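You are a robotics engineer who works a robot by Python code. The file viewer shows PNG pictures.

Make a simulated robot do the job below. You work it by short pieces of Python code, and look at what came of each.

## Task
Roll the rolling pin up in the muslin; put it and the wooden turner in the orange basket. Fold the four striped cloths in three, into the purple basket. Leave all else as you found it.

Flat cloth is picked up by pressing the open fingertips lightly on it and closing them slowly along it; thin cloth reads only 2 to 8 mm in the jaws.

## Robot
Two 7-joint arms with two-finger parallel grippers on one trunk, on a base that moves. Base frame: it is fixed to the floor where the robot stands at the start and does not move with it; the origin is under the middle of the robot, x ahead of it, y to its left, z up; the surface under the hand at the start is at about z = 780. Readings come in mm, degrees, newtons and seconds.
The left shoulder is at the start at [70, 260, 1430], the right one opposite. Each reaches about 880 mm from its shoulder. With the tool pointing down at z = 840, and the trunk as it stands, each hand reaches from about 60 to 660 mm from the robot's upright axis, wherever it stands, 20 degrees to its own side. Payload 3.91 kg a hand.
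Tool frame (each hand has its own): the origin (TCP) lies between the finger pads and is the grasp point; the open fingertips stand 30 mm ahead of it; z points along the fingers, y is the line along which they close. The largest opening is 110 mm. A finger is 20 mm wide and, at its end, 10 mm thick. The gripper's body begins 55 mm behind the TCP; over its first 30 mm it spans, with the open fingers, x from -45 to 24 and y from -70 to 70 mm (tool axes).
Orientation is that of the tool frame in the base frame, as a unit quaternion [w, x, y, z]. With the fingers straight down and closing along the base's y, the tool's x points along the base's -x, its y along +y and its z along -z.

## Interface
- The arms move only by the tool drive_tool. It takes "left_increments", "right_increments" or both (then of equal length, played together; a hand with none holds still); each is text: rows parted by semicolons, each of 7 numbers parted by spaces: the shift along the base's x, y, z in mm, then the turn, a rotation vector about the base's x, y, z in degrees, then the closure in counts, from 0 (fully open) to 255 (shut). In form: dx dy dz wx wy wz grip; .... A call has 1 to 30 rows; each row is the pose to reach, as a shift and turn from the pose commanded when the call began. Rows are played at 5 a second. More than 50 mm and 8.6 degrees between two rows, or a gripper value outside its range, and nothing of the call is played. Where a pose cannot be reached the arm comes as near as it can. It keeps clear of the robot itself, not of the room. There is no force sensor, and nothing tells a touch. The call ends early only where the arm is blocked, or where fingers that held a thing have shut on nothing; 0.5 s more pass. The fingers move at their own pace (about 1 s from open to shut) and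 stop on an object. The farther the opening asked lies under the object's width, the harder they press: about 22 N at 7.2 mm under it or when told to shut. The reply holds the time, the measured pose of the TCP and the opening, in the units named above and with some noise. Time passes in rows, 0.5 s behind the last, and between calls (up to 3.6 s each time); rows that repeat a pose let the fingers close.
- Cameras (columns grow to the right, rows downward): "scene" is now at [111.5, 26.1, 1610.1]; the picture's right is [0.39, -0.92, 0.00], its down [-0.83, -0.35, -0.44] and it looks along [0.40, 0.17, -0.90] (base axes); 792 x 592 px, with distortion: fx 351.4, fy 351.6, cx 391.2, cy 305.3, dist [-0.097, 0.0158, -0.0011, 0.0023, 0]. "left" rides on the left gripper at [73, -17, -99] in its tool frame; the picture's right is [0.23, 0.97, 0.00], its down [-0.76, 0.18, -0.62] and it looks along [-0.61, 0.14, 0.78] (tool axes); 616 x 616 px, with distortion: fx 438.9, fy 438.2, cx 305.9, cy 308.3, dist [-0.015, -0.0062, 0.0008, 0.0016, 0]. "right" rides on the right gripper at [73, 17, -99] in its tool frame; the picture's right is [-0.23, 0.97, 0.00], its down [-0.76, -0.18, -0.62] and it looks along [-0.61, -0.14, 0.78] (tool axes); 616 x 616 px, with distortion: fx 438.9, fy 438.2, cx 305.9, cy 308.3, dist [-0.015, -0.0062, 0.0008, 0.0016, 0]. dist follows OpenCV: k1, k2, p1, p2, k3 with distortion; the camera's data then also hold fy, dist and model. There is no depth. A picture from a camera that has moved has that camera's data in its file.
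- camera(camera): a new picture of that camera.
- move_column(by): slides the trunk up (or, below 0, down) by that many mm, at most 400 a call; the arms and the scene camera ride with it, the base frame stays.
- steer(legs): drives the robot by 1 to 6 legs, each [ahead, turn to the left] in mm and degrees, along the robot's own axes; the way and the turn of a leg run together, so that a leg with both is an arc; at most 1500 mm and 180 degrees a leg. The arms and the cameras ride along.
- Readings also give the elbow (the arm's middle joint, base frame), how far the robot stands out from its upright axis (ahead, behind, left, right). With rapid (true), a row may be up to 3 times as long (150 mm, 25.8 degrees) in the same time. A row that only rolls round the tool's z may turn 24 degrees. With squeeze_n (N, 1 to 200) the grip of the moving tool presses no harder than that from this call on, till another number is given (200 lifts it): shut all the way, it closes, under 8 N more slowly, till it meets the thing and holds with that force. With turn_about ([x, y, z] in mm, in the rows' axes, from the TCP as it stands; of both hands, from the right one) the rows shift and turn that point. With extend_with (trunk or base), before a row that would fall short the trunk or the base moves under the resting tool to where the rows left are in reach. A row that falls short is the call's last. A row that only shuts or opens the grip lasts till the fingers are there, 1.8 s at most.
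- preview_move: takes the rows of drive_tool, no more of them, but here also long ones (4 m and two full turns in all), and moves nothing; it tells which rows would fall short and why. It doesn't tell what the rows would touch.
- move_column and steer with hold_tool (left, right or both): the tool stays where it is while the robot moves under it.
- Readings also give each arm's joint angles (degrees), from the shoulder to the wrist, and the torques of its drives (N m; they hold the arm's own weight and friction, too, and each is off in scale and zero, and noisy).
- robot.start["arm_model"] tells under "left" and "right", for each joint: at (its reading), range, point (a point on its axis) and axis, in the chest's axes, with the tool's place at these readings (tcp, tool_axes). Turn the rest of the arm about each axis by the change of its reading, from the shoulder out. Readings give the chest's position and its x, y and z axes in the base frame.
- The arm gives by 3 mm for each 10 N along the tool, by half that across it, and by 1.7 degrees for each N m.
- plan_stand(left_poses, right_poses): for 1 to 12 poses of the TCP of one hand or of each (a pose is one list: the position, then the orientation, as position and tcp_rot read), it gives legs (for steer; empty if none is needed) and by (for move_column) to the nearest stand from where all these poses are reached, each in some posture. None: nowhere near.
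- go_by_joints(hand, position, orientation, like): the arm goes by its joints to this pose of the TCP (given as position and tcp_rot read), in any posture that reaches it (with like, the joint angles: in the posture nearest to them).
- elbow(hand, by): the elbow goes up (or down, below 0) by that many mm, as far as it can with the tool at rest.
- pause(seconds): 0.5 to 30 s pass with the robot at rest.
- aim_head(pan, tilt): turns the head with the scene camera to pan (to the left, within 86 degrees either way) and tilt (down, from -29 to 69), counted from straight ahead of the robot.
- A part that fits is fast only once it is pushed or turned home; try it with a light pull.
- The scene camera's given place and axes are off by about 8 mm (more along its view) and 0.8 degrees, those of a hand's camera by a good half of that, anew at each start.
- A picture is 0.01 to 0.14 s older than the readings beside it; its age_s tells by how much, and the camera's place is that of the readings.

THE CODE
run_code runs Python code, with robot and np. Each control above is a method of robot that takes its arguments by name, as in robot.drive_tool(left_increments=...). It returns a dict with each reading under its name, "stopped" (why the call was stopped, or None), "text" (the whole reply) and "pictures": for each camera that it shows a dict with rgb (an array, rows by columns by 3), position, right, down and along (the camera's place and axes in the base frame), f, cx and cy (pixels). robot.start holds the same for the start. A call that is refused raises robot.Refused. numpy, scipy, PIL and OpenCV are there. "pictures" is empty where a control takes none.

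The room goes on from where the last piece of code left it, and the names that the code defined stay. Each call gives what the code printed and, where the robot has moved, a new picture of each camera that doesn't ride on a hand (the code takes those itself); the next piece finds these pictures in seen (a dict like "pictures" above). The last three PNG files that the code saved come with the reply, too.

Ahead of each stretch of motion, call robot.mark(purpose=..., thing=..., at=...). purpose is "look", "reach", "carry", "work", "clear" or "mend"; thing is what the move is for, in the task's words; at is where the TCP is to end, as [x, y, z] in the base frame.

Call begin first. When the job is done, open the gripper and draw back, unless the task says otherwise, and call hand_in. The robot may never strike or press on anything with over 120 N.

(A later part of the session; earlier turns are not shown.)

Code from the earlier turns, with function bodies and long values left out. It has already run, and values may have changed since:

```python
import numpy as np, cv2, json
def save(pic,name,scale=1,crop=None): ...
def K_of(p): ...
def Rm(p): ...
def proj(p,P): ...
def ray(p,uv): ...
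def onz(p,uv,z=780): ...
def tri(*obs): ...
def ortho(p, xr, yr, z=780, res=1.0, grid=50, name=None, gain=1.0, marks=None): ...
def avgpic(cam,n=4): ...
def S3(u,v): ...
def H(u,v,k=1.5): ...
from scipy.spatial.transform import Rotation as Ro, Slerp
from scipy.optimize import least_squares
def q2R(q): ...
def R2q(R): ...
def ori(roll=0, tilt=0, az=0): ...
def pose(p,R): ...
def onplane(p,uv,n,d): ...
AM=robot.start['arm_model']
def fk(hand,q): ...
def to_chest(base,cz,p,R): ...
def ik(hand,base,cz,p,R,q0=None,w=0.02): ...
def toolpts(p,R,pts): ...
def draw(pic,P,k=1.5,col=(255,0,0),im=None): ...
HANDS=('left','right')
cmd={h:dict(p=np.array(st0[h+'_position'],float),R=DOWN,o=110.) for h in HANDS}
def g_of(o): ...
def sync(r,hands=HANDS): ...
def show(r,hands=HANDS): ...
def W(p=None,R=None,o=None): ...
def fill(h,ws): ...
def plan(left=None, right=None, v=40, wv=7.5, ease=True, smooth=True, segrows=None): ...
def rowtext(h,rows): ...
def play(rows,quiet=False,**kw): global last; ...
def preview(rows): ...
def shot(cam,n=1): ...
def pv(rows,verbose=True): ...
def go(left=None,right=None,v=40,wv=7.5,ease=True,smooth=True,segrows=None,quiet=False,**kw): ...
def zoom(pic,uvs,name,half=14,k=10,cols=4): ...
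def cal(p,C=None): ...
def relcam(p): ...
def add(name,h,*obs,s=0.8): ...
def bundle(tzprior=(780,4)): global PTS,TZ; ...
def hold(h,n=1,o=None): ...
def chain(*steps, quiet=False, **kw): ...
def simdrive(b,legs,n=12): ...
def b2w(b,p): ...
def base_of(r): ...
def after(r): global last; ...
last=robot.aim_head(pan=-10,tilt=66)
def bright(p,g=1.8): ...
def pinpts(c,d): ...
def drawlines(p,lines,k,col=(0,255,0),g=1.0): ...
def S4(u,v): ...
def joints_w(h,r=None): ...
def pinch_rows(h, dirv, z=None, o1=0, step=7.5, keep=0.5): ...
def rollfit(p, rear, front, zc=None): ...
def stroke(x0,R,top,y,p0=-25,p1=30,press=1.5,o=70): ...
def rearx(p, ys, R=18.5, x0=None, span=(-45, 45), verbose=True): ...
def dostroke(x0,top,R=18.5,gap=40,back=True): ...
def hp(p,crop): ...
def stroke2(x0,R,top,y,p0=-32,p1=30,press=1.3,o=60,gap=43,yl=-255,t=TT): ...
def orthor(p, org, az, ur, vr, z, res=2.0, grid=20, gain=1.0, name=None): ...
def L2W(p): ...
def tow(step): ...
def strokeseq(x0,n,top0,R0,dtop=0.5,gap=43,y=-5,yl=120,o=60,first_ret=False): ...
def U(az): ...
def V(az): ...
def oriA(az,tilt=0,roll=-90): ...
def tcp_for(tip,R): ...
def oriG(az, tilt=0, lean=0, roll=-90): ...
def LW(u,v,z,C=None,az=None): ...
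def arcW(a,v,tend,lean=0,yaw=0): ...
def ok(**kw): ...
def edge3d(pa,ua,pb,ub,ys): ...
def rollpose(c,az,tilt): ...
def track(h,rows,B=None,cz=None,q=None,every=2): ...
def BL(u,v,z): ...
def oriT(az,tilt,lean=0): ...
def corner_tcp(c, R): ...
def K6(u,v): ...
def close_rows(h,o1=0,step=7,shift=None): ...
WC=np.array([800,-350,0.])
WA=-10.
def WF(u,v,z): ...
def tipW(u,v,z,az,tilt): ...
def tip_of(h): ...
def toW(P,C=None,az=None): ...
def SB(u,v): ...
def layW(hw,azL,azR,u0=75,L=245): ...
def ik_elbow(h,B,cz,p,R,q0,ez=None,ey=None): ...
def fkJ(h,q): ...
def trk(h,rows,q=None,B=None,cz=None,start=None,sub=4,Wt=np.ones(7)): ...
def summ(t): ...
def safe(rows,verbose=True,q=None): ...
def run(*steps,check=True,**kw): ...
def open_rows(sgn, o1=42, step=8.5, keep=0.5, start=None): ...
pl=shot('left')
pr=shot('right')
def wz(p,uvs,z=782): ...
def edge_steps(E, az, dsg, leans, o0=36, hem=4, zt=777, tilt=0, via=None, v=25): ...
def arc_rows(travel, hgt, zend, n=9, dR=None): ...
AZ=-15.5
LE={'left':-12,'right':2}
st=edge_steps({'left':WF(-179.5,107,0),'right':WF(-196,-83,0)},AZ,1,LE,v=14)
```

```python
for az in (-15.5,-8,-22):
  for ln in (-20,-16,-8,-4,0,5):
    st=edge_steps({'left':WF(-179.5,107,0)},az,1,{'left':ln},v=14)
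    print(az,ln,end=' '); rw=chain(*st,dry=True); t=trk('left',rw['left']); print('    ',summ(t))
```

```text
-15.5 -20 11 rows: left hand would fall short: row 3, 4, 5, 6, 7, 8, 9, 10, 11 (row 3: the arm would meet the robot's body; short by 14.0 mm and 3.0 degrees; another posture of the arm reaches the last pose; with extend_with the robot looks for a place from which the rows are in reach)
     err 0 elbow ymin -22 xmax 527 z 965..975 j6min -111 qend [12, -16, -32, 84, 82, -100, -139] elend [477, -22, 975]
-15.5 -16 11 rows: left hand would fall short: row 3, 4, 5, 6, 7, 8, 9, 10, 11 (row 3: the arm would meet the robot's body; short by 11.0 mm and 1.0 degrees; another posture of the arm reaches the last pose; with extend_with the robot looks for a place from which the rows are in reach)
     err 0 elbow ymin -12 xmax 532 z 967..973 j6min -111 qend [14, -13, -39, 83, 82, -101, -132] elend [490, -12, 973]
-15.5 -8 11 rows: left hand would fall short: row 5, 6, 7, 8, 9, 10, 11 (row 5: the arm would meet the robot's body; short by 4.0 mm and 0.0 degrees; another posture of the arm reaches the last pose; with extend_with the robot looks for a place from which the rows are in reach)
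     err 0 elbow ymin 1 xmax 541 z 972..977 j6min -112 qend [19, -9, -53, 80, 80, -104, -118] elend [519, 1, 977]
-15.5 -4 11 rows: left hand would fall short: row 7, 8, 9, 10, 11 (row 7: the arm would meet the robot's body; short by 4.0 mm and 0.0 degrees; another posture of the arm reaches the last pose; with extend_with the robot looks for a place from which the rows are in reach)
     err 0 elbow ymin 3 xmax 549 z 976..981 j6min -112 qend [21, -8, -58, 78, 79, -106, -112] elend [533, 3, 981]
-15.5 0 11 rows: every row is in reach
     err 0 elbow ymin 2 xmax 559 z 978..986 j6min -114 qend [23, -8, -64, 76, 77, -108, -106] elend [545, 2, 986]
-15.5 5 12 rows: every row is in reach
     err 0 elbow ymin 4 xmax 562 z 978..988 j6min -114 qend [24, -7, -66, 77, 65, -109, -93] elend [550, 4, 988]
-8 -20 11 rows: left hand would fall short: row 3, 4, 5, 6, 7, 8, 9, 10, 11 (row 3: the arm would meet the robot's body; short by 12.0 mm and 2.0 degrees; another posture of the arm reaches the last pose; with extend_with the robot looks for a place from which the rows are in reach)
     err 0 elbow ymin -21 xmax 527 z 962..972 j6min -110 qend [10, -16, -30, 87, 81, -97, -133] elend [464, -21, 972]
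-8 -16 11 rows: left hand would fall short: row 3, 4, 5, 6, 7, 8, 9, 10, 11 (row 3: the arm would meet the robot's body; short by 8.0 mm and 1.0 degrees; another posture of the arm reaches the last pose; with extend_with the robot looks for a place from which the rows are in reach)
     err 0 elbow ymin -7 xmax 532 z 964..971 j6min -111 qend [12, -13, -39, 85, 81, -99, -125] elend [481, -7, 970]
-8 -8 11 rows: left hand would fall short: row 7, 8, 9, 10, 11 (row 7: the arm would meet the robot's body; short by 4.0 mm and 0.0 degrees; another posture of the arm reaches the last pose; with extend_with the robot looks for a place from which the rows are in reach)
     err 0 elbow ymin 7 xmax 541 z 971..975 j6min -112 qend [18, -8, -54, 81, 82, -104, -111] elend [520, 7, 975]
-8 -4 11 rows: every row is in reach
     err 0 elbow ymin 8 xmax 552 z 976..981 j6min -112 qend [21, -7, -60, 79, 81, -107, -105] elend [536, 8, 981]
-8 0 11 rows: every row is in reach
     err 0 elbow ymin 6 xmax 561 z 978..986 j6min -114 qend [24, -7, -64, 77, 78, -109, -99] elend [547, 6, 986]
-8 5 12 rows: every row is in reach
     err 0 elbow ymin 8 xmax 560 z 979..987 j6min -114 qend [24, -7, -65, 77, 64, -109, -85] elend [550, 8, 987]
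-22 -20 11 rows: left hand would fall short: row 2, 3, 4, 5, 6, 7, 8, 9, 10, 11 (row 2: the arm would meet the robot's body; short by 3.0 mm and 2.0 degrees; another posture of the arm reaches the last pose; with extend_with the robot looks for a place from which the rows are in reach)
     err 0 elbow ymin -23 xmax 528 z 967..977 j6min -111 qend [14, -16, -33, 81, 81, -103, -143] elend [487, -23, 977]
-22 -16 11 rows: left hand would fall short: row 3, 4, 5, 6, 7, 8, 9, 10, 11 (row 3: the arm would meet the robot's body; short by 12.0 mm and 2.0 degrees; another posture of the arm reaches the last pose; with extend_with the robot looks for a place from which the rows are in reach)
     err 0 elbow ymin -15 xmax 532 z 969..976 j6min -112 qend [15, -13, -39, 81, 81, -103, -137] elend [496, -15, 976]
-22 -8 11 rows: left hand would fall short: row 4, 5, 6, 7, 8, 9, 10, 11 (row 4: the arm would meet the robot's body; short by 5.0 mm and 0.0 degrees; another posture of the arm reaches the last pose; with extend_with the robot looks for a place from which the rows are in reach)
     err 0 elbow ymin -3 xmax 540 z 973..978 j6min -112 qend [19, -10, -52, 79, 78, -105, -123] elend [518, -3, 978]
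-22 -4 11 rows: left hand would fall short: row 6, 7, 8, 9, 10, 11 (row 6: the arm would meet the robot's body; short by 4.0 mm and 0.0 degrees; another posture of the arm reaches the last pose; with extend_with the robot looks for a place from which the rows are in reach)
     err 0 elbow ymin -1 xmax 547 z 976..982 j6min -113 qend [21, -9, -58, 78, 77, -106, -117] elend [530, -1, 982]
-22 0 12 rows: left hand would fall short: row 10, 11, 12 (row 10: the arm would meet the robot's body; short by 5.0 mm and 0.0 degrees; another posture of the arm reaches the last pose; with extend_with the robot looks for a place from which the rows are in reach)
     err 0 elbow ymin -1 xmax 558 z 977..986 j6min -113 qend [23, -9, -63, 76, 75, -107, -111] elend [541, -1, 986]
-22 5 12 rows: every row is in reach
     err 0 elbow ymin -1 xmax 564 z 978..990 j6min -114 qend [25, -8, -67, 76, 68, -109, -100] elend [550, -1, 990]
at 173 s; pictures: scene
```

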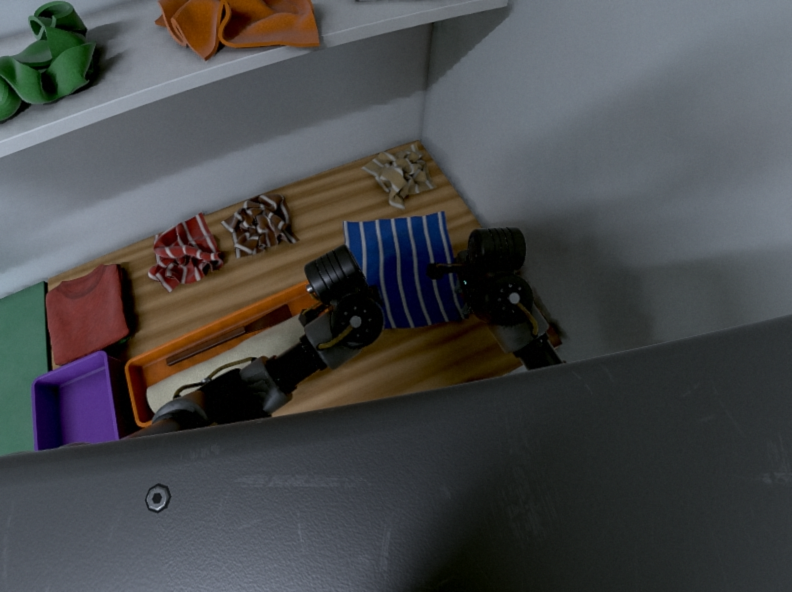

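```python
def withcmd(rows):
    return {h:dict(rows[h][-1]) for h in rows}
def fold_chain(E,az,dsg,leans,travel,hgt=45,zend=9,tilt=0,via=None,v=25,o0=36):
    st=edge_steps(E,az,dsg,leans,tilt=tilt,via=via,v=v,o0=o0)
    sv={h:dict(cmd[h]) for h in HANDS}
    try:
        for h in E: cmd[h]=dict(st[1][1][h][-1])
        ar=arc_rows({h:dsg*U(az)*travel[h] for h in E},hgt,zend)
    finally:
        for h in HANDS: cmd[h]=sv[h]
    return st+[('rows',ar)]
E1={'left':WF(-179.5,107,0),'right':WF(-196,-83,0)}; E2={'left':WF(117,81,0),'right':WF(93,-119,0)}
for l1,l2 in ((2,-10),(2,-20),(2,0)):
    s1=fold_chain(E1,AZ,1,{'left':l1,'right':2},{'left':105,'right':105})
    s2=fold_chain(E2,AZ,-1,{'left':l2,'right':2},{'left':112,'right':112})
    rw=chain(*s1,dry=True); safe(rw)
    rw=chain(*s1,*s2,dry=True); safe(rw)
    for hd in (-20,-25,-30):
        for h in HANDS:
            q0=ik(h,(278.8,-120,hd),1321,cmd[h]['p'],cmd[h]['R'],last[h+'_joint angles'])[0]
            t=trk(h,rw[h],q=q0,B=(278.8,-120,hd)); print(hd,h,summ(t),'q2',np.round([x['q'][1] for x in t][::5]))
```

```text
20 rows: left hand would fall short: row 17, 18, 19, 20 (row 17: the arm would meet the robot's body; short by 6.0 mm and 0.0 degrees; another posture of the arm reaches the last pose; with extend_with the robot looks for a place from which the rows are in reach)
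left err 0 elbow ymin -68 xmax 582 z 979..1029 j6min -114 qend [30, -19, -37, 56, 53, -93, -104] elend [564, -68, 1029] wall 330 shelf 199
right err 0 elbow ymin -442 xmax 428 z 944..970 j6min -114 qend [18, 0, -15, 85, 28, -103, 79] elend [428, -414, 970] wall 147 shelf 228
43 rows: left hand would fall short: row 12, 13, 14, 15, 16, 17, 18, 19, 20, 21, 22, 23, 24, 25, 26, 27, 28, 29, 30 (row 12: the arm would meet the robot's body; short by 7.0 mm and 0.0 degrees; another posture of the arm reaches the last pose; with extend_with the robot looks for a place from which the rows are in reach)
left err 72 elbow ymin -99 xmax 704 z 979..1200 j6min -114 qend [62, -18, -64, 3, -66, -22, 6] elend [682, -95, 1168] wall 316 shelf 97
right err 0 elbow ymin -442 xmax 553 z 944..1053 j6min -114 qend [17, 0, -14, 86, 28, -104, 78] elend [424, -417, 968] wall 102 shelf 178
-20 left err 0 elbow ymin -104 xmax 669 z 973..1102 j6min -114 qend [21, -14, -19, 76, 35, -96, -98] elend [546, -46, 989] q2 [  4.   1.  -0.  -3. -12. -18. -18. -17. -13.]
-20 right err 0 elbow ymin -431 xmax 563 z 947..1101 j6min -112 qend [21, -4, -18, 79, 26, -101, 79] elend [422, -410, 981] q2 [  6.   3.   2.   0.  -6. -11. -11.  -9.  -4.]
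-25 left err 0 elbow ymin -101 xmax 655 z 968..1061 j6min -114 qend [17, -10, -14, 83, 26, -98, -89] elend [545, -40, 975] q2 [  9.   5.   5.   0.  -6. -13. -13. -13. -10.]
-25 right err 74 elbow ymin -466 xmax 594 z 950..1214 j6min -111 qend [63, -22, 64, 9, 75, -19, 10] elend [579, -420, 1170] q2 [  3.  -0.  -1.  -4. -10. -11. -14. -20. -22.]
-30 left err 0 elbow ymin -95 xmax 650 z 958..1031 j6min -114 qend [13, -9, -5, 89, 11, -100, -79] elend [539, -42, 965] q2 [14. 10.  9.  1. -3. -9. -9. -9. -9.]
-30 right err 92 elbow ymin -463 xmax 558 z 955..1179 j6min -109 qend [56, -21, 3, 5, 29, -66, 66] elend [544, -417, 1147] q2 [ -1.  -3.  -4.  -8. -14. -13. -18. -21. -21.]
20 rows: left hand would fall short: row 17, 18, 19, 20 (row 17: the arm would meet the robot's body; short by 6.0 mm and 0.0 degrees; another posture of the arm reaches the last pose; with extend_with the robot looks for a place from which the rows are in reach)
left err 0 elbow ymin -68 xmax 582 z 979..1029 j6min -114 qend [30, -19, -37, 56, 53, -93, -104] elend [564, -68, 1029] wall 330 shelf 199
right err 0 elbow ymin -442 xmax 428 z 944..970 j6min -114 qend [18, 0, -15, 85, 28, -103, 79] elend [428, -414, 970] wall 147 shelf 228
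43 rows: left hand would fall short: row 12, 13, 14, 15, 16, 17, 18, 19, 20, 21, 22, 23, 24, 25, 26, 27, 28, 29, 30 (row 12: the arm would meet the robot's body; short by 7.0 mm and 0.0 degrees; another posture of the arm reaches the last pose; with extend_with the robot looks for a place from which the rows are in reach)
left err 61 elbow ymin -84 xmax 715 z 979..1193 j6min -114 qend [61, -14, -61, 3, -66, -13, 0] elend [694, -73, 1160] wall 330 shelf 109
right err 0 elbow ymin -442 xmax 553 z 944..1053 j6min -114 qend [17, 0, -14, 86, 28, -104, 78] elend [424, -417, 968] wall 102 shelf 178
-20 left err 0 elbow ymin -98 xmax 661 z 973..1087 j6min -114 qend [18, -19, -3, 79, 27, -95, -104] elend [521, -65, 991] q2 [  4.   1.  -0.  -3. -12. -18. -19. -19. -18.]
-20 right err 0 elbow ymin -431 xmax 563 z 947..1101 j6min -112 qend [21, -4, -18, 79, 26, -101, 79] elend [422, -410, 981] q2 [  6.   3.   2.   0.  -6. -11. -11.  -9.  -4.]
-25 left err 0 elbow ymin -102 xmax 648 z 968..1055 j6min -114 qend [15, -17, 2, 85, 20, -97, -98] elend [518, -67, 980] q2 [  9.   5.   5.   0.  -7. -15. -15. -16. -16.]
-25 right err 73 elbow ymin -465 xmax 590 z 950..1202 j6min -111 qend [66, -22, 84, 22, 78, -8, -8] elend [580, -423, 1174] q2 [  3.  -0.  -1.  -4. -10. -11. -14. -20. -22.]
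-30 left err 0 elbow ymin -104 xmax 640 z 958..1030 j6min -114 qend [13, -17, 11, 91, 6, -98, -89] elend [511, -76, 973] q2 [ 14.  10.   9.   1.  -3. -12. -12. -14. -16.]
-30 right err 92 elbow ymin -463 xmax 558 z 955..1179 j6min -109 qend [55, -21, 2, 5, 29, -66, 67] elend [544, -417, 1147] q2 [ -1.  -3.  -4.  -8. -14. -13. -18. -21. -21.]
20 rows: left hand would fall short: row 17, 18, 19, 20 (row 17: the arm would meet the robot's body; short by 6.0 mm and 0.0 degrees; another posture of the arm reaches the last pose; with extend_with the robot looks for a place from which the rows are in reach)
left err 0 elbow ymin -68 xmax 582 z 979..1029 j6min -114 qend [30, -19, -37, 56, 53, -93, -104] elend [564, -68, 1029] wall 330 shelf 199
right err 0 elbow ymin -442 xmax 428 z 944..970 j6min -114 qend [18, 0, -15, 85, 28, -103, 79] elend [428, -414, 970] wall 147 shelf 228
43 rows: left hand would fall short: row 12, 13, 14, 15, 16, 17, 18, 19, 20, 21, 22, 23, 24, 25, 26, 27, 28, 29, 30 (row 12: the arm would meet the robot's body; short by 7.0 mm and 0.0 degrees; another posture of the arm reaches the last pose; with extend_with the robot looks for a place from which the rows are in reach)
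left err 104 elbow ymin -114 xmax 711 z 979..1202 j6min -114 qend [60, -8, -83, 45, -75, -28, 45] elend [704, -38, 1141] wall 302 shelf 87
right err 0 elbow ymin -442 xmax 553 z 944..1053 j6min -114 qend [17, 0, -14, 86, 28, -104, 78] elend [424, -417, 968] wall 102 shelf 178
-20 left err 71 elbow ymin -137 xmax 722 z 973..1215 j6min -114 qend [64, -21, 94, 3, 72, 12, -159] elend [703, -113, 1161] q2 [  4.   1.  -0.  -3. -12. -18. -21. -22. -21.]
-20 right err 0 elbow ymin -431 xmax 563 z 947..1101 j6min -112 qend [21, -4, -18, 79, 26, -101, 79] elend [422, -410, 981] q2 [  6.   3.   2.   0.  -6. -11. -11.  -9.  -4.]
-25 left err 0 elbow ymin -111 xmax 667 z 968..1078 j6min -114 qend [22, -6, -29, 78, 31, -101, -82] elend [578, -30, 982] q2 [  9.   5.   5.   0.  -6. -12. -12. -11.  -5.]
-25 right err 74 elbow ymin -466 xmax 589 z 950..1198 j6min -111 qend [63, -22, 73, 15, 74, -14, 1] elend [576, -421, 1164] q2 [  3.  -0.  -1.  -4. -10. -11. -14. -20. -22.]
-30 left err 0 elbow ymin -97 xmax 665 z 958..1042 j6min -114 qend [17, -3, -20, 85, 14, -103, -69] elend [575, -26, 969] q2 [14. 10.  9.  1. -3. -6. -6. -5. -3.]
-30 right err 92 elbow ymin -462 xmax 558 z 955..1179 j6min -109 qend [56, -21, 4, 5, 31, -65, 64] elend [545, -417, 1147] q2 [ -1.  -3.  -4.  -8. -14. -13. -19. -21. -21.]
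at 173 s; pictures: scene
```

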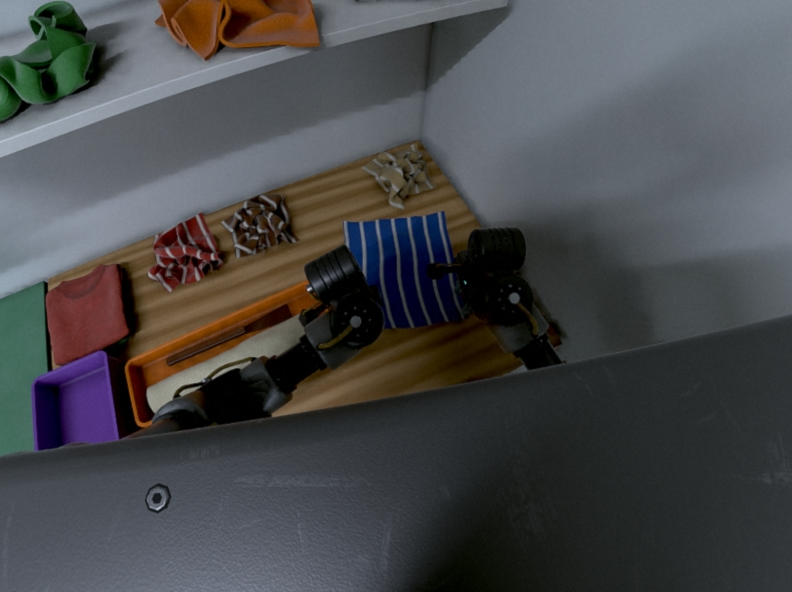

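```python
def ikq2(h,B,cz,p,R,q0,q2min=-6):
    m=AM[h]; lo=np.array(m['range'])[:,0]+3; hi=np.array(m['range'])[:,1]-3; lo[1]=q2min
    pc,Rc=to_chest(B,cz,p,R); q0=np.clip(np.array(q0,float),lo+.1,hi-.1)
    def f(q):
        P,Rr,_=fk(h,q); return np.r_[P-pc,np.degrees((Ro.from_matrix(Rr)*Rc.inv()).as_rotvec())*5,0.02*(q-q0)]
    s=least_squares(f,q0,bounds=(lo,hi)); P,Rr,pts=fk(h,s.x); pts=Ro.from_euler('z',B[2],degrees=True).apply(pts)+[B[0],B[1],cz]
    return s.x.round().astype(int),round(float(np.linalg.norm(s.fun[:6]))),pts[3].round().astype(int)
keys={'left':[WF(-158,105,778),WF(-40,95,786),WF(95,83,778),WF(-30,95,790)],'right':[WF(-174,-85,778),WF(-55,-97,786),WF(71,-117,778),WF(-55,-103,790)]}
for B in ((278.8,-120,-13.4),(278.8,-120,-18),(278.8,-120,-22),(295,-126,-22),(295,-126,-26)):
  for cz in (1321,1250):
    print(B,cz)
    for h,ln in (('left',0),('left',-10),('right',2),('right',12)):
        q=[20,0,-50,85,40,-100,-80] if h=='left' else [5,5,-20,105,28,-105,82]; s=''
        for k in keys[h]:
            R=oriG(AZ,0,ln); q,e,el=ikq2(h,B,cz,tcp_for(k,R),R,q); s+=' | e%d q2 %d q5 %d q6 %d ely %d'%(e,q[1],q[4],q[5],el[1])
        print('  ',h,ln,s)
```

```text
(278.8, -120, -13.4) 1321
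   left 0  | e0 q2 -5 q5 41 q6 -104 ely 31 | e55 q2 -6 q5 37 q6 -102 ely 18 | e69 q2 -6 q5 -60 q6 -48 ely -18 | e6 q2 -6 q5 -76 q6 -28 ely -27
   left -10  | e6 q2 -6 q5 81 q6 -107 ely 24 | e63 q2 -6 q5 81 q6 -112 ely 10 | e153 q2 -6 q5 80 q6 -112 ely 2 | e66 q2 -6 q5 81 q6 -112 ely 9
   right 2  | e0 q2 6 q5 29 q6 -107 ely -426 | e0 q2 0 q5 25 q6 -103 ely -412 | e0 q2 -5 q5 15 q6 -86 ely -418 | e0 q2 -1 q5 17 q6 -104 ely -410
   right 12  | e0 q2 -3 q5 32 q6 -107 ely -371 | e0 q2 -6 q5 29 q6 -103 ely -383 | e0 q2 -6 q5 10 q6 -86 ely -418 | e0 q2 -6 q5 25 q6 -104 ely -383
(278.8, -120, -13.4) 1250
   left 0  | e15 q2 -6 q5 14 q6 -112 ely 32 | e33 q2 -6 q5 52 q6 -112 ely 6 | e116 q2 -6 q5 60 q6 -112 ely -3 | e37 q2 -6 q5 52 q6 -112 ely 6
   left -10  | e1 q2 -6 q5 31 q6 -112 ely 35 | e37 q2 -6 q5 66 q6 -112 ely 10 | e122 q2 -6 q5 71 q6 -112 ely 0 | e42 q2 -6 q5 66 q6 -112 ely 9
   right 2  | e26 q2 -2 q5 0 q6 -112 ely -379 | e13 q2 -4 q5 0 q6 -112 ely -398 | e0 q2 -3 q5 0 q6 -100 ely -427 | e16 q2 -3 q5 0 q6 -112 ely -400
   right 12  | e25 q2 -6 q5 14 q6 -112 ely -354 | e13 q2 -6 q5 15 q6 -112 ely -385 | e0 q2 -6 q5 12 q6 -100 ely -416 | e16 q2 -6 q5 14 q6 -112 ely -385
(278.8, -120, -18) 1321
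   left 0  | e0 q2 -2 q5 42 q6 -106 ely 38 | e31 q2 -6 q5 41 q6 -103 ely -4 | e42 q2 -6 q5 -53 q6 -60 ely -46 | e10 q2 -6 q5 -81 q6 -70 ely -35
   left -10  | e0 q2 -6 q5 42 q6 -101 ely 31 | e40 q2 -6 q5 81 q6 -111 ely -12 | e127 q2 -6 q5 81 q6 -112 ely -26 | e43 q2 -6 q5 81 q6 -111 ely -14
   right 2  | e0 q2 4 q5 28 q6 -106 ely -420 | e0 q2 -3 q5 24 q6 -101 ely -408 | e0 q2 -6 q5 -5 q6 -81 ely -438 | e0 q2 -6 q5 -6 q6 -102 ely -398
   right 12  | e0 q2 -4 q5 29 q6 -106 ely -368 | e0 q2 -6 q5 67 q6 -104 ely -401 | e0 q2 -6 q5 -9 q6 -81 ely -444 | e21 q2 -6 q5 -81 q6 -94 ely -428
(278.8, -120, -18) 1250
   left 0  | e18 q2 -6 q5 2 q6 -112 ely 24 | e9 q2 -6 q5 44 q6 -112 ely -15 | e85 q2 -6 q5 41 q6 -106 ely -25 | e12 q2 -6 q5 46 q6 -112 ely -17
   left -10  | e2 q2 -6 q5 19 q6 -112 ely 29 | e12 q2 -6 q5 61 q6 -112 ely -11 | e91 q2 -6 q5 72 q6 -112 ely -29 | e16 q2 -6 q5 62 q6 -112 ely -13
   right 2  | e24 q2 -2 q5 0 q6 -112 ely -380 | e6 q2 -6 q5 0 q6 -112 ely -400 | e0 q2 -6 q5 -18 q6 -96 ely -437 | e9 q2 -5 q5 0 q6 -112 ely -402
   right 12  | e23 q2 -6 q5 14 q6 -112 ely -359 | e7 q2 -6 q5 24 q6 -112 ely -398 | e38 q2 -6 q5 43 q6 -104 ely -431 | e10 q2 -6 q5 22 q6 -112 ely -399
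(278.8, -120, -22) 1321
   left 0  | e0 q2 2 q5 44 q6 -107 ely 43 | e10 q2 -6 q5 41 q6 -102 ely -22 | e16 q2 -6 q5 -45 q6 -67 ely -72 | e16 q2 -6 q5 -81 q6 -85 ely -42
   left -10  | e0 q2 -3 q5 44 q6 -101 ely 36 | e22 q2 -6 q5 81 q6 -108 ely -29 | e0 q2 -6 q5 -39 q6 -66 ely -64 | e14 q2 -6 q5 -81 q6 -82 ely -27
   right 2  | e0 q2 2 q5 26 q6 -106 ely -413 | e0 q2 -6 q5 35 q6 -100 ely -406 | e8 q2 -6 q5 -30 q6 -68 ely -465 | e9 q2 -6 q5 -81 q6 -94 ely -438
   right 12  | e0 q2 -6 q5 27 q6 -105 ely -364 | e16 q2 -6 q5 81 q6 -108 ely -416 | e2 q2 -6 q5 -19 q6 -65 ely -476 | e14 q2 -6 q5 -81 q6 -90 ely -443
(278.8, -120, -22) 1250
   left 0  | e22 q2 -4 q5 0 q6 -112 ely 26 | e3 q2 -6 q5 20 q6 -112 ely -23 | e57 q2 -6 q5 30 q6 -103 ely -47 | e4 q2 -6 q5 23 q6 -112 ely -27
   left -10  | e3 q2 -6 q5 13 q6 -112 ely 24 | e0 q2 -6 q5 43 q6 -112 ely -20 | e65 q2 -6 q5 75 q6 -112 ely -56 | e0 q2 -6 q5 46 q6 -112 ely -25
   right 2  | e22 q2 -3 q5 0 q6 -112 ely -381 | e0 q2 -6 q5 9 q6 -112 ely -410 | e0 q2 -6 q5 -42 q6 -85 ely -467 | e62 q2 -6 q5 -81 q6 -95 ely -452
   right 12  | e21 q2 -6 q5 16 q6 -112 ely -365 | e5 q2 -6 q5 37 q6 -112 ely -412 | e67 q2 -6 q5 66 q6 -111 ely -444 | e7 q2 -6 q5 34 q6 -112 ely -412
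(295, -126, -22) 1321
   left 0  | e0 q2 3 q5 44 q6 -107 ely 48 | e1 q2 -6 q5 44 q6 -103 ely -26 | e6 q2 -6 q5 -49 q6 -67 ely -78 | e25 q2 -6 q5 -81 q6 -86 ely -42
   left -10  | e0 q2 -1 q5 45 q6 -102 ely 44 | e13 q2 -6 q5 81 q6 -107 ely -31 | e0 q2 -6 q5 -41 q6 -74 ely -58 | e23 q2 -6 q5 -81 q6 -83 ely -27
   right 2  | e0 q2 3 q5 26 q6 -106 ely -421 | e0 q2 -5 q5 22 q6 -101 ely -410 | e0 q2 -6 q5 -29 q6 -75 ely -465 | e19 q2 -6 q5 -81 q6 -95 ely -438
   right 12  | e0 q2 -5 q5 28 q6 -106 ely -369 | e6 q2 -6 q5 81 q6 -108 ely -418 | e0 q2 -6 q5 -26 q6 -76 ely -469 | e25 q2 -6 q5 -81 q6 -89 ely -443
(295, -126, -22) 1250
   left 0  | e24 q2 -3 q5 0 q6 -112 ely 31 | e8 q2 -6 q5 14 q6 -112 ely -22 | e47 q2 -6 q5 41 q6 -106 ely -55 | e8 q2 -6 q5 16 q6 -112 ely -26
   left -10  | e4 q2 -6 q5 9 q6 -112 ely 25 | e0 q2 -6 q5 35 q6 -112 ely -19 | e53 q2 -6 q5 75 q6 -112 ely -60 | e1 q2 -6 q5 37 q6 -112 ely -22
   right 2  | e24 q2 -3 q5 0 q6 -112 ely -384 | e5 q2 -6 q5 6 q6 -112 ely -410 | e41 q2 -6 q5 23 q6 -102 ely -442 | e8 q2 -6 q5 5 q6 -112 ely -411
   right 12  | e22 q2 -6 q5 15 q6 -112 ely -364 | e9 q2 -6 q5 32 q6 -112 ely -411 | e54 q2 -6 q5 72 q6 -112 ely -448 | e12 q2 -6 q5 30 q6 -112 ely -411
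(295, -126, -26) 1321
   left 0  | e0 q2 6 q5 45 q6 -108 ely 53 | e0 q2 -3 q5 40 q6 -104 ely -20 | e0 q2 -6 q5 -24 q6 -86 ely -78 | e0 q2 -6 q5 1 q6 -103 ely -28
   left -10  | e0 q2 1 q5 47 q6 -102 ely 49 | e0 q2 -6 q5 65 q6 -103 ely -35 | e0 q2 -6 q5 -33 q6 -83 ely -68 | e29 q2 -6 q5 -81 q6 -86 ely -38
   right 2  | e0 q2 1 q5 25 q6 -105 ely -414 | e12 q2 -6 q5 43 q6 -102 ely -417 | e23 q2 -6 q5 -45 q6 -64 ely -483 | e14 q2 -6 q5 -81 q6 -89 ely -455
   right 12  | e0 q2 -6 q5 29 q6 -105 ely -369 | e24 q2 -6 q5 81 q6 -111 ely -429 | e117 q2 -6 q5 80 q6 -112 ely -451 | e20 q2 -6 q5 81 q6 -111 ely -430
(295, -126, -26) 1250
   left 0  | e26 q2 -1 q5 0 q6 -112 ely 35 | e13 q2 -6 q5 2 q6 -112 ely -30 | e18 q2 -6 q5 32 q6 -104 ely -77 | e13 q2 -6 q5 3 q6 -112 ely -34
   left -10  | e5 q2 -6 q5 6 q6 -112 ely 22 | e2 q2 -6 q5 23 q6 -112 ely -25 | e29 q2 -6 q5 71 q6 -109 ely -83 | e3 q2 -6 q5 24 q6 -112 ely -29
   right 2  | e22 q2 -4 q5 0 q6 -112 ely -383 | e0 q2 -6 q5 20 q6 -112 ely -423 | e71 q2 -6 q5 40 q6 -105 ely -451 | e3 q2 -6 q5 18 q6 -112 ely -424
   right 12  | e21 q2 -6 q5 17 q6 -112 ely -370 | e11 q2 -6 q5 48 q6 -112 ely -425 | e81 q2 -6 q5 68 q6 -112 ely -457 | e12 q2 -6 q5 45 q6 -112 ely -425
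at 173 s; pictures: none, as the robot has not moved
```

```python
for ln in (-12,-20):
  for k in keys['left']:
    R=oriG(AZ,0,ln); print(ln,ikq2('left',(278.8,-120,-13.4),1321,tcp_for(k,R),R,[65,15,-105,85,-60,-20,70],-6))
def tp(u,v,z,R,o=None): return W(tcp_for(WF(u,v,z),R),R,o)
for nm,via in (('a',[tp(-160,100,825,oriG(AZ,28,-10)),tp(-160,100,825,oriG(AZ,15,-35)),tp(-160,103,815,oriG(AZ,0,-28))]),
               ('b',[tp(-160,90,830,oriG(AZ,30,0)),tp(-160,90,830,oriG(AZ,25,-35)),tp(-160,95,830,oriG(AZ,-5,-35))]),
               ('c',[tp(-150,100,825,oriG(AZ,25,-10))])):
    s1=fold_chain({'left':E1['left']},AZ,1,{'left':-13},{'left':105},via={'left':via}) if nm!='c' else [dict(left=via)]
    rw=chain(*s1,dry=True); t=trk('left',rw['left']); print(nm,summ(t))
```

```text
-12 (array([  62,    7, -104,   90,  -59,  -24,   74]), 0, array([ 735,   59, 1139]))
-12 (array([  68,    2, -104,   64,  -56,   -7,   58]), 0, array([ 741,   17, 1171]))
-12 (array([  71,   -6, -116,   36,  -46,   14,   49]), 48, array([ 731,  -29, 1188]))
-12 (array([  69,    1, -105,   62,  -57,   -6,   57]), 0, array([ 742,   13, 1176]))
-20 (array([  60,   14, -103,   93,  -50,  -23,   66]), 0, array([ 734,  100, 1129]))
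-20 (array([  66,    7, -103,   68,  -50,   -5,   55]), 0, array([ 745,   53, 1161]))
-20 (array([  72,   -6, -129,   35,  -31,   27,   60]), 34, array([ 732,  -26, 1187]))
-20 (array([  67,    6, -103,   66,  -50,   -3,   54]), 0, array([ 747,   49, 1166]))
29 rows: left hand would fall short: row 6 (row 6: the arm would meet the robot's body; short by 3.0 mm and 4.0 degrees; another posture of the arm reaches the last pose; with extend_with the robot looks for a place from which the rows are in reach)
a err 49 elbow ymin -67 xmax 539 z 944..1015 j6min -109 qend [24, -22, -18, 66, 49, -91, -115] elend [537, -67, 1015]
32 rows: every row is in reach
b err 134 elbow ymin -41 xmax 637 z 950..1027 j6min -110 qend [21, -18, -11, 72, -7, -93, -69] elend [529, -41, 998]
5 rows: every row is in reach
c err 0 elbow ymin 44 xmax 539 z 961..972 j6min -110 qend [17, 2, -75, 104, 83, -86, -101] elend [520, 74, 961]
at 173 s; pictures: scene
```

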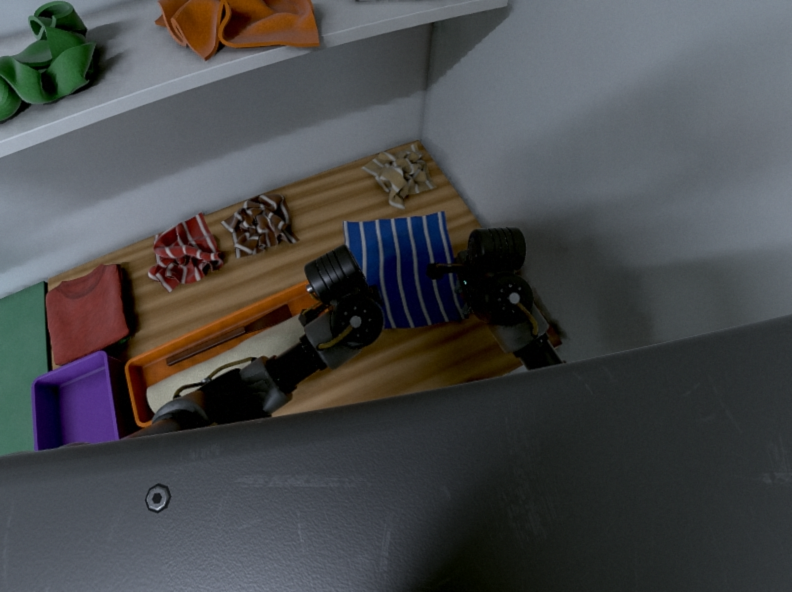

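```python
viab=[tp(-160,90,830,oriG(AZ,30,0)),tp(-160,90,830,oriG(AZ,25,-35)),tp(-160,95,830,oriG(AZ,-5,-35))]
s1=fold_chain({'left':E1['left']},AZ,1,{'left':-13},{'left':105},via={'left':viab})
for l2 in (-10,-20,-30):
    s2=fold_chain({'left':E2['left']},AZ,-1,{'left':l2},{'left':112})
    rw=chain(*s1,*s2,dry=True)
def pose(p,R): q=R.as_quat(); return [float(x) for x in p]+[float(q[3]),float(q[0]),float(q[1]),float(q[2])]
for lnL in (0,-12):
    r=robot.plan_stand(left_poses=[pose(tcp_for(k,oriG(AZ,0,lnL)),oriG(AZ,0,lnL)) for k in keys['left']],right_poses=[pose(tcp_for(k,oriG(AZ,0,2)),oriG(AZ,0,2)) for k in keys['right']]); print(r['text'])
# probe the trunk limit of the left arm far out
for v in (140,120,100,83,60):
    R=oriG(AZ,0,-20); print(v,end=' '); rw=chain(dict(left=viab+[tp(-100,110,830,R),tp(95,v,800,R),tp(95,v,778,R)]),dry=True)
```

```text
55 rows: left hand would fall short: row 20, 21, 22, 23, 24, 25 (row 20: joint 3 at its end (1 is at the shoulder); short by 11.0 mm and 0.0 degrees; another posture of the arm reaches the last pose; with extend_with the robot looks for a place from which the rows are in reach)
55 rows: left hand would fall short: row 21, 22, 23, 24 (row 21: joint 3 at its end (1 is at the shoulder); short by 15.0 mm and 2.0 degrees; another posture of the arm reaches the last pose; with extend_with the robot looks for a place from which the rows are in reach)
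55 rows: left hand would fall short: row 21, 22 (row 21: joint 3 at its end (1 is at the shoulder); short by 4.0 mm and 1.0 degrees; another posture of the arm reaches the last pose; with extend_with the robot looks for a place from which the rows are in reach)
legs: [[0.0, -45.0], [106.1, 0.0], [0.0, 45.0]]
by: -200.0
legs: [[0.0, -45.0], [106.1, 0.0], [0.0, 45.0]]
by: -200.0
140 24 rows: left hand would fall short: row 9 (row 9: the arm would meet the robot's body; short by 3.0 mm and 4.0 degrees; another posture of the arm reaches the last pose; with extend_with the robot looks for a place from which the rows are in reach)
120 24 rows: left hand would fall short: row 9 (row 9: the arm would meet the robot's body; short by 3.0 mm and 4.0 degrees; another posture of the arm reaches the last pose; with extend_with the robot looks for a place from which the rows are in reach)
100 24 rows: left hand would fall short: row 9, 24 (row 9: the arm would meet the robot's body; short by 3.0 mm and 4.0 degrees; the last pose is in reach with the trunk moved by -150.0 mm; with extend_with the robot looks for a place from which the rows are in reach)
83 24 rows: left hand would fall short: row 9, 23, 24 (row 9: the arm would meet the robot's body; short by 3.0 mm and 4.0 degrees; the last pose is in reach with the trunk moved by -50.0 mm; with extend_with the robot looks for a place from which the rows are in reach)
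60 24 rows: left hand would fall short: row 9, 23, 24 (row 9: the arm would meet the robot's body; short by 3.0 mm and 5.0 degrees; the last pose is in reach with the trunk moved by -50.0 mm; with extend_with the robot looks for a place from which the rows are in reach)
at 173 s; pictures: scene
```

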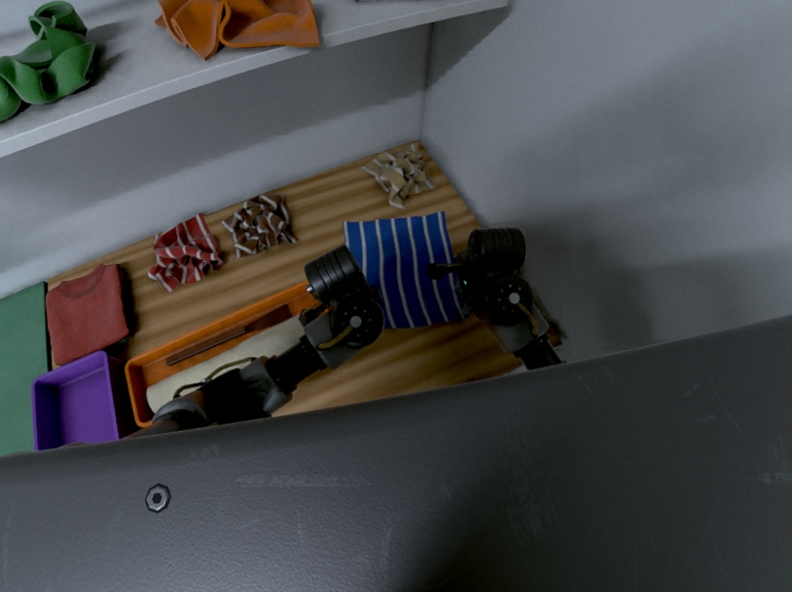

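```python
robot.mark(purpose='reach',thing='blue striped cloth, near edge',at=WF(-158,107,808).tolist())
after(robot.steer(legs=[[13,-9.0]],hold_tool='both'))
for l1,l2 in ((0,-5),(-8,-12),(4,0)):
    s1=fold_chain(E1,AZ,1,{'left':l1,'right':0},{'left':105,'right':105},v=14)
    s2=fold_chain(E2,AZ,-1,{'left':l2,'right':0},{'left':112,'right':112})
    rw=chain(*s1,dry=True)
    rw=chain(*s1,*s2,dry=True); safe(rw)
```

```text
None base [ 290.6 -123.6  -22.5] 1321.0 [286.7, -125.5, -22.4] out [470.0, 280.0, 350.0, 350.0]
left t 175.1 [ 651.8 -217.6  841.1] err [0. 0. 0.] [0. 0. 0.] open 37.4 elbow [592.0, 59.0, 968.0] q [19.7, 7.9, -67.5, 104.7, 83.7, -113.1, -89.9]
right t 175.1 [ 615.1 -419.7  837.6] err [0. 0. 0.] [0. 0. 0.] open 38.4 elbow [306.0, -430.0, 947.0] q [5.2, 4.9, -28.8, 108.3, 24.9, -107.7, 82.7]
20 rows: every row is in reach
43 rows: every row is in reach
left err 0 elbow ymin -109 xmax 662 z 969..1073 j6min -114 qend [20, -8, -28, 79, 39, -100, -92] elend [569, -33, 981] wall 317 shelf 160
right err 0 elbow ymin -435 xmax 563 z 947..1101 j6min -112 qend [21, -4, -23, 79, 24, -101, 83] elend [422, -416, 981] wall 109 shelf 177
20 rows: left hand would fall short: row 20 (row 20: the arm would meet the robot's body; short by 7.0 mm and 0.0 degrees; another posture of the arm reaches the last pose; with extend_with the robot looks for a place from which the rows are in reach)
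43 rows: left hand would fall short: row 14, 15, 16, 17, 18, 19, 20, 21, 22, 23, 24, 25, 26, 29, 30 (row 14: the arm would meet the robot's body; short by 7.0 mm and 0.0 degrees; another posture of the arm reaches the last pose; with extend_with the robot looks for a place from which the rows are in reach)
left err 0 elbow ymin -118 xmax 659 z 962..1078 j6min -114 qend [20, -12, -22, 78, 58, -99, -115] elend [561, -50, 985] wall 336 shelf 163
right err 0 elbow ymin -435 xmax 563 z 947..1101 j6min -112 qend [21, -4, -23, 79, 24, -101, 83] elend [422, -416, 981] wall 109 shelf 177
21 rows: every row is in reach
44 rows: every row is in reach
left err 0 elbow ymin -102 xmax 670 z 966..1075 j6min -114 qend [20, -7, -28, 79, 20, -101, -73] elend [575, -26, 980] wall 299 shelf 161
right err 0 elbow ymin -435 xmax 563 z 947..1101 j6min -112 qend [21, -4, -23, 79, 24, -101, 83] elend [422, -416, 981] wall 109 shelf 177
at 175 s; pictures: scene
```

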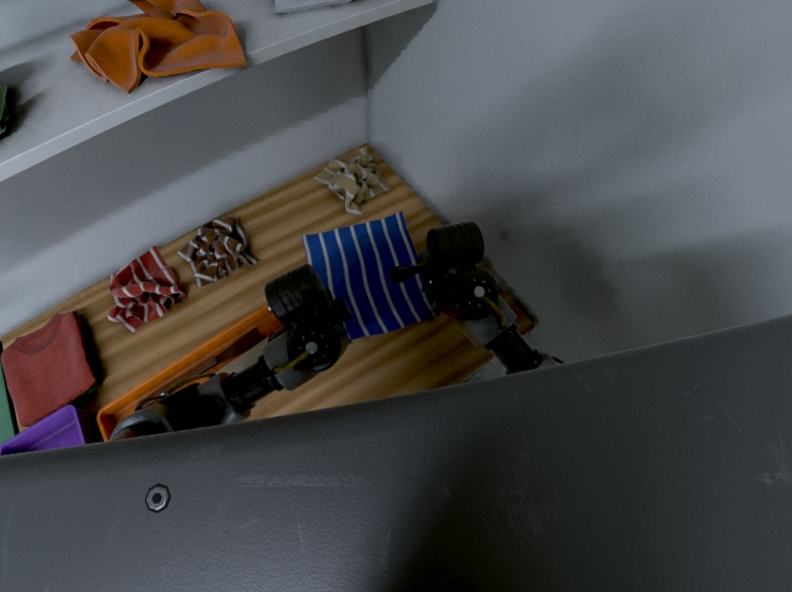

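```python
s1=fold_chain(E1,AZ,1,{'left':3,'right':0},{'left':105,'right':105},v=14)
robot.mark(purpose='reach',thing='blue striped cloth, near edge',at=s1[1][1]['left'][-1]['p'].tolist())
run(*s1[:3])
pl=shot('left'); pr=shot('right'); save(pl,'b.png'); save(pr,'c.png')
```

```text
11 rows: every row is in reach
left err 0 elbow ymin 28 xmax 597 z 970..972 j6min -114 qend [21, 3, -64, 91, 63, -111, -83] elend [588, 28, 971] wall 357 shelf 272
right err 0 elbow ymin -433 xmax 328 z 947..950 j6min -109 qend [8, 3, -31, 99, 26, -106, 89] elend [328, -424, 950] wall 170 shelf 314
left t 177.4 [ 676.6 -226.   811.8] err [-1.9 -0.7  4.3] [ 0.1  0.3 -0.4] open 4.3 elbow [589.0, 27.0, 971.0] q [20.9, 3.2, -63.8, 91.2, 61.2, -112.1, -81.8]
right t 177.4 [ 628.4 -406.7  811.1] err [-1.3  1.3  4.1] [ 0.   0.  -0.2] open 2.5 elbow [329.0, -425.0, 950.0] q [8.3, 3.0, -31.6, 99.1, 25.7, -106.3, 89.5]
at 177 s; pictures: scene, b.png, c.png
```

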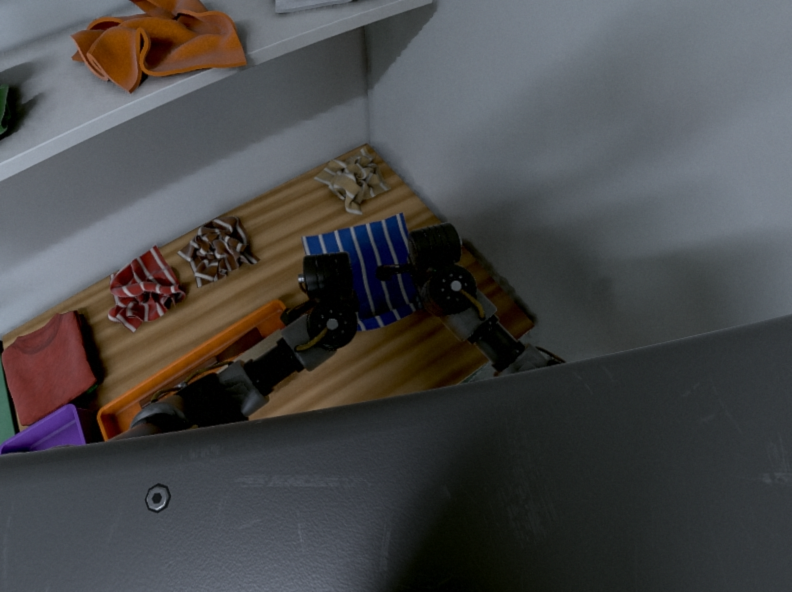

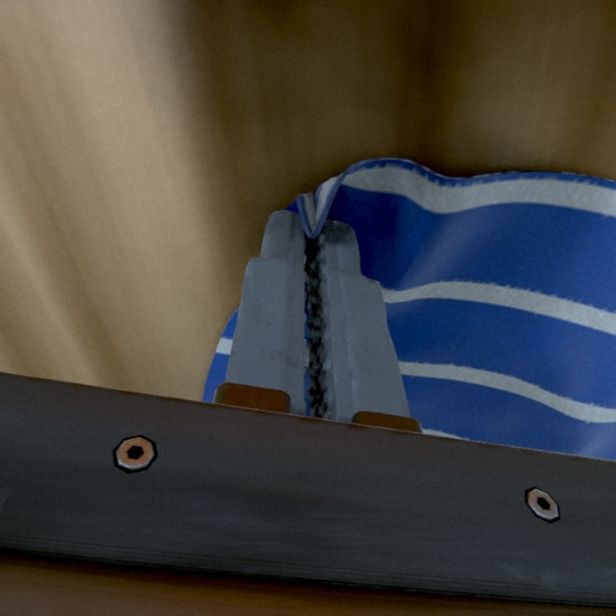

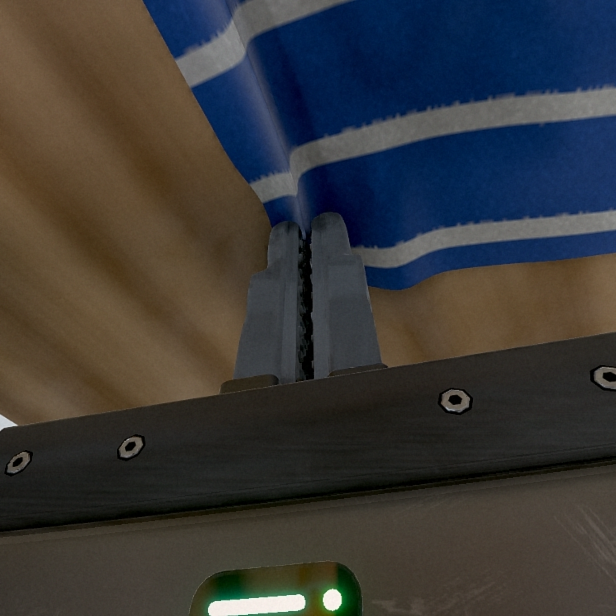

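```python
ar=arc_rows({'left':U(AZ)*105+V(AZ)*1,'right':U(AZ)*105-V(AZ)*1},52,12,n=9)
robot.mark(purpose='work',thing='blue striped cloth, first fold',at=ar['left'][-1]['p'].tolist())
run(('rows',ar))
ps=shot('scene',3); pl=shot('left'); pr=shot('right')
orthor(ps,WC,WA,(-250,200),(-220,230),782,2,50,1.5,'a.png'); save(pl,'b.png'); save(pr,'c.png')
```

```text
9 rows: every row is in reach
left err 0 elbow ymin -27 xmax 595 z 964..982 j6min -114 qend [21, -7, -26, 79, 1, -102, -57] elend [575, -27, 982] wall 327 shelf 192
right err 0 elbow ymin -436 xmax 426 z 953..984 j6min -114 qend [22, -5, -23, 78, 23, -101, 83] elend [426, -413, 984] wall 153 shelf 222
left t 179.6 [ 779.8 -252.7  819.3] err [-0.1 -0.3 -0.2] [ 0.1  0.2 -0.2] open 2.6 elbow [584.0, -26.0, 984.0] q [21.9, -6.2, -33.2, 78.3, 21.4, -103.0, -71.3]
right t 179.6 [ 730.9 -436.9  819.2] err [0.3 0.1 0.2] [ 0.2 -0.  -0.1] open 2.5 elbow [426.0, -414.0, 983.0] q [21.8, -4.8, -23.5, 78.5, 23.8, -101.3, 83.4]
at 180 s; pictures: scene, a.png, b.png, c.png
```

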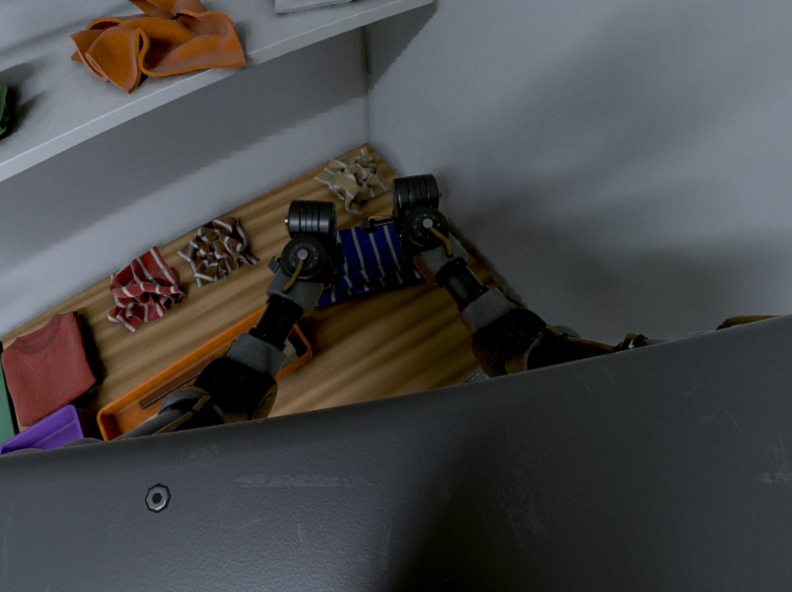

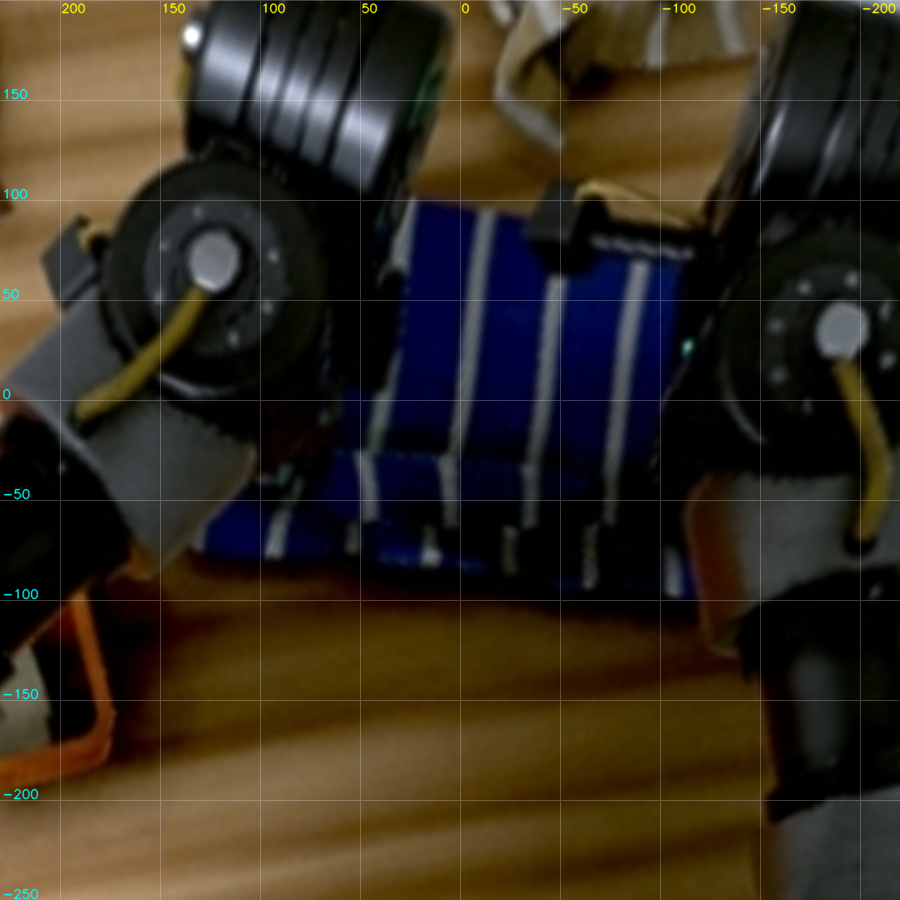

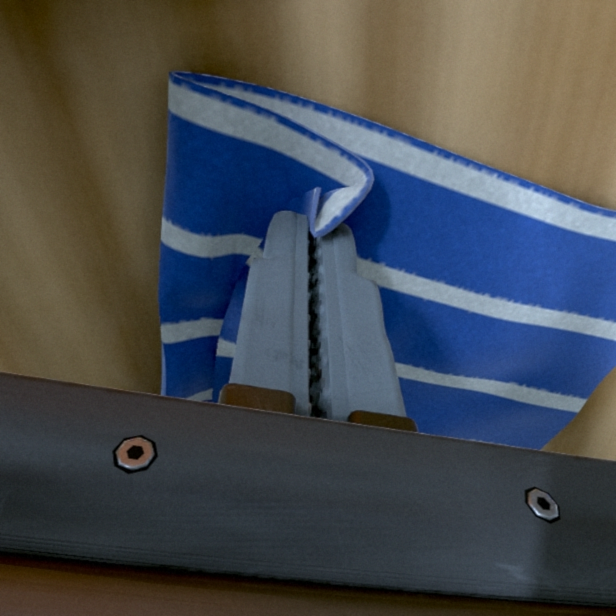

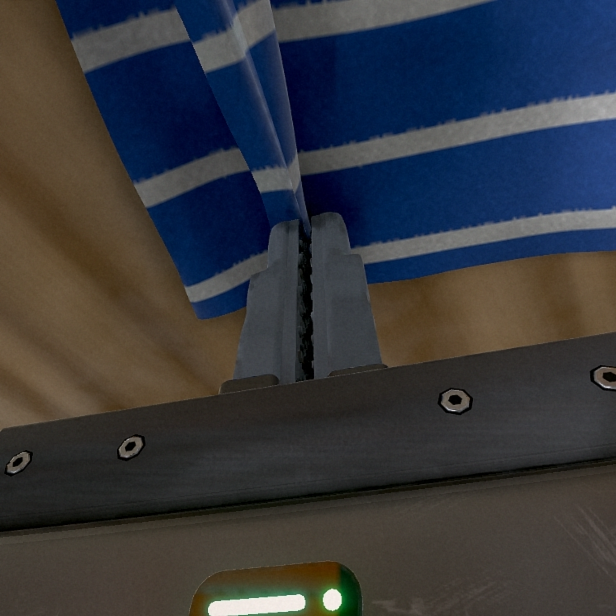

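```python
def brush_rows(d,zt,o1=34,L=52,n=4):
    # open with the rear finger at rest, then brush on along d at tip height zt
    out={}
    for h in HANDS:
        c=cmd[h]; z=corner_tcp([0,0,zt],c['R'])[2]; rs=[]
        for f in (0.45,1.0):
            p=c['p']+d*0.5*(o1-3)*f; p[2]=c['p'][2]+(z-c['p'][2])*min(1,f*1.5); rs.append(dict(p=p,R=c['R'],o=o1*f))
        p0=rs[-1]['p']
        for i in range(1,n+1): rs.append(dict(p=p0+d*L*i/n,R=c['R'],o=o1))
        out[h]=rs
    return out
br=brush_rows(U(AZ),786)
Rf={'left':oriG(AZ,0,-2),'right':oriG(AZ,0,0)}
hv={h:tcp_for(E2[h]-U(AZ)*30+[0,0,806],Rf[h]) for h in HANDS}
robot.mark(purpose='work',thing='blue striped cloth, smooth the first fold',at=br['left'][-1]['p'].tolist())
run(('rows',br),dict(left=[W(hv['left'],Rf['left'],36)],right=[W(hv['right'],Rf['right'],36)],v=25,ease=False))
ps=shot('scene',3); pl=shot('left'); pr=shot('right')
orthor(ps,WC,WA,(-250,200),(-220,230),782,2,50,1.5,'a.png'); save(pl,'b.png'); save(pr,'c.png')
```

```text
9 rows: every row is in reach
left err 0 elbow ymin -91 xmax 656 z 986..1055 j6min -102 qend [39, -13, -12, 50, 14, -90, -80] elend [656, -91, 1055] wall 307 shelf 179
right err 0 elbow ymin -419 xmax 542 z 986..1074 j6min -100 qend [43, -12, -11, 42, 17, -87, 82] elend [542, -419, 1074] wall 111 shelf 180
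left t 182.0 [ 900.5 -281.6  836.5] err [-0.2 -0.1  0.5] [ 0.1  0.2 -0. ] open 33.5 elbow [657.0, -90.0, 1055.0] q [39.1, -12.7, -12.2, 49.7, 12.6, -89.9, -78.3]
right t 182.0 [ 841.9 -475.3  836.6] err [-0.1  0.   0.6] [ 0.1 -0.1 -0.1] open 34.5 elbow [543.0, -418.0, 1074.0] q [43.4, -11.9, -10.8, 42.4, 18.1, -86.8, 81.1]
at 182 s; pictures: scene, a.png, b.png, c.png
```

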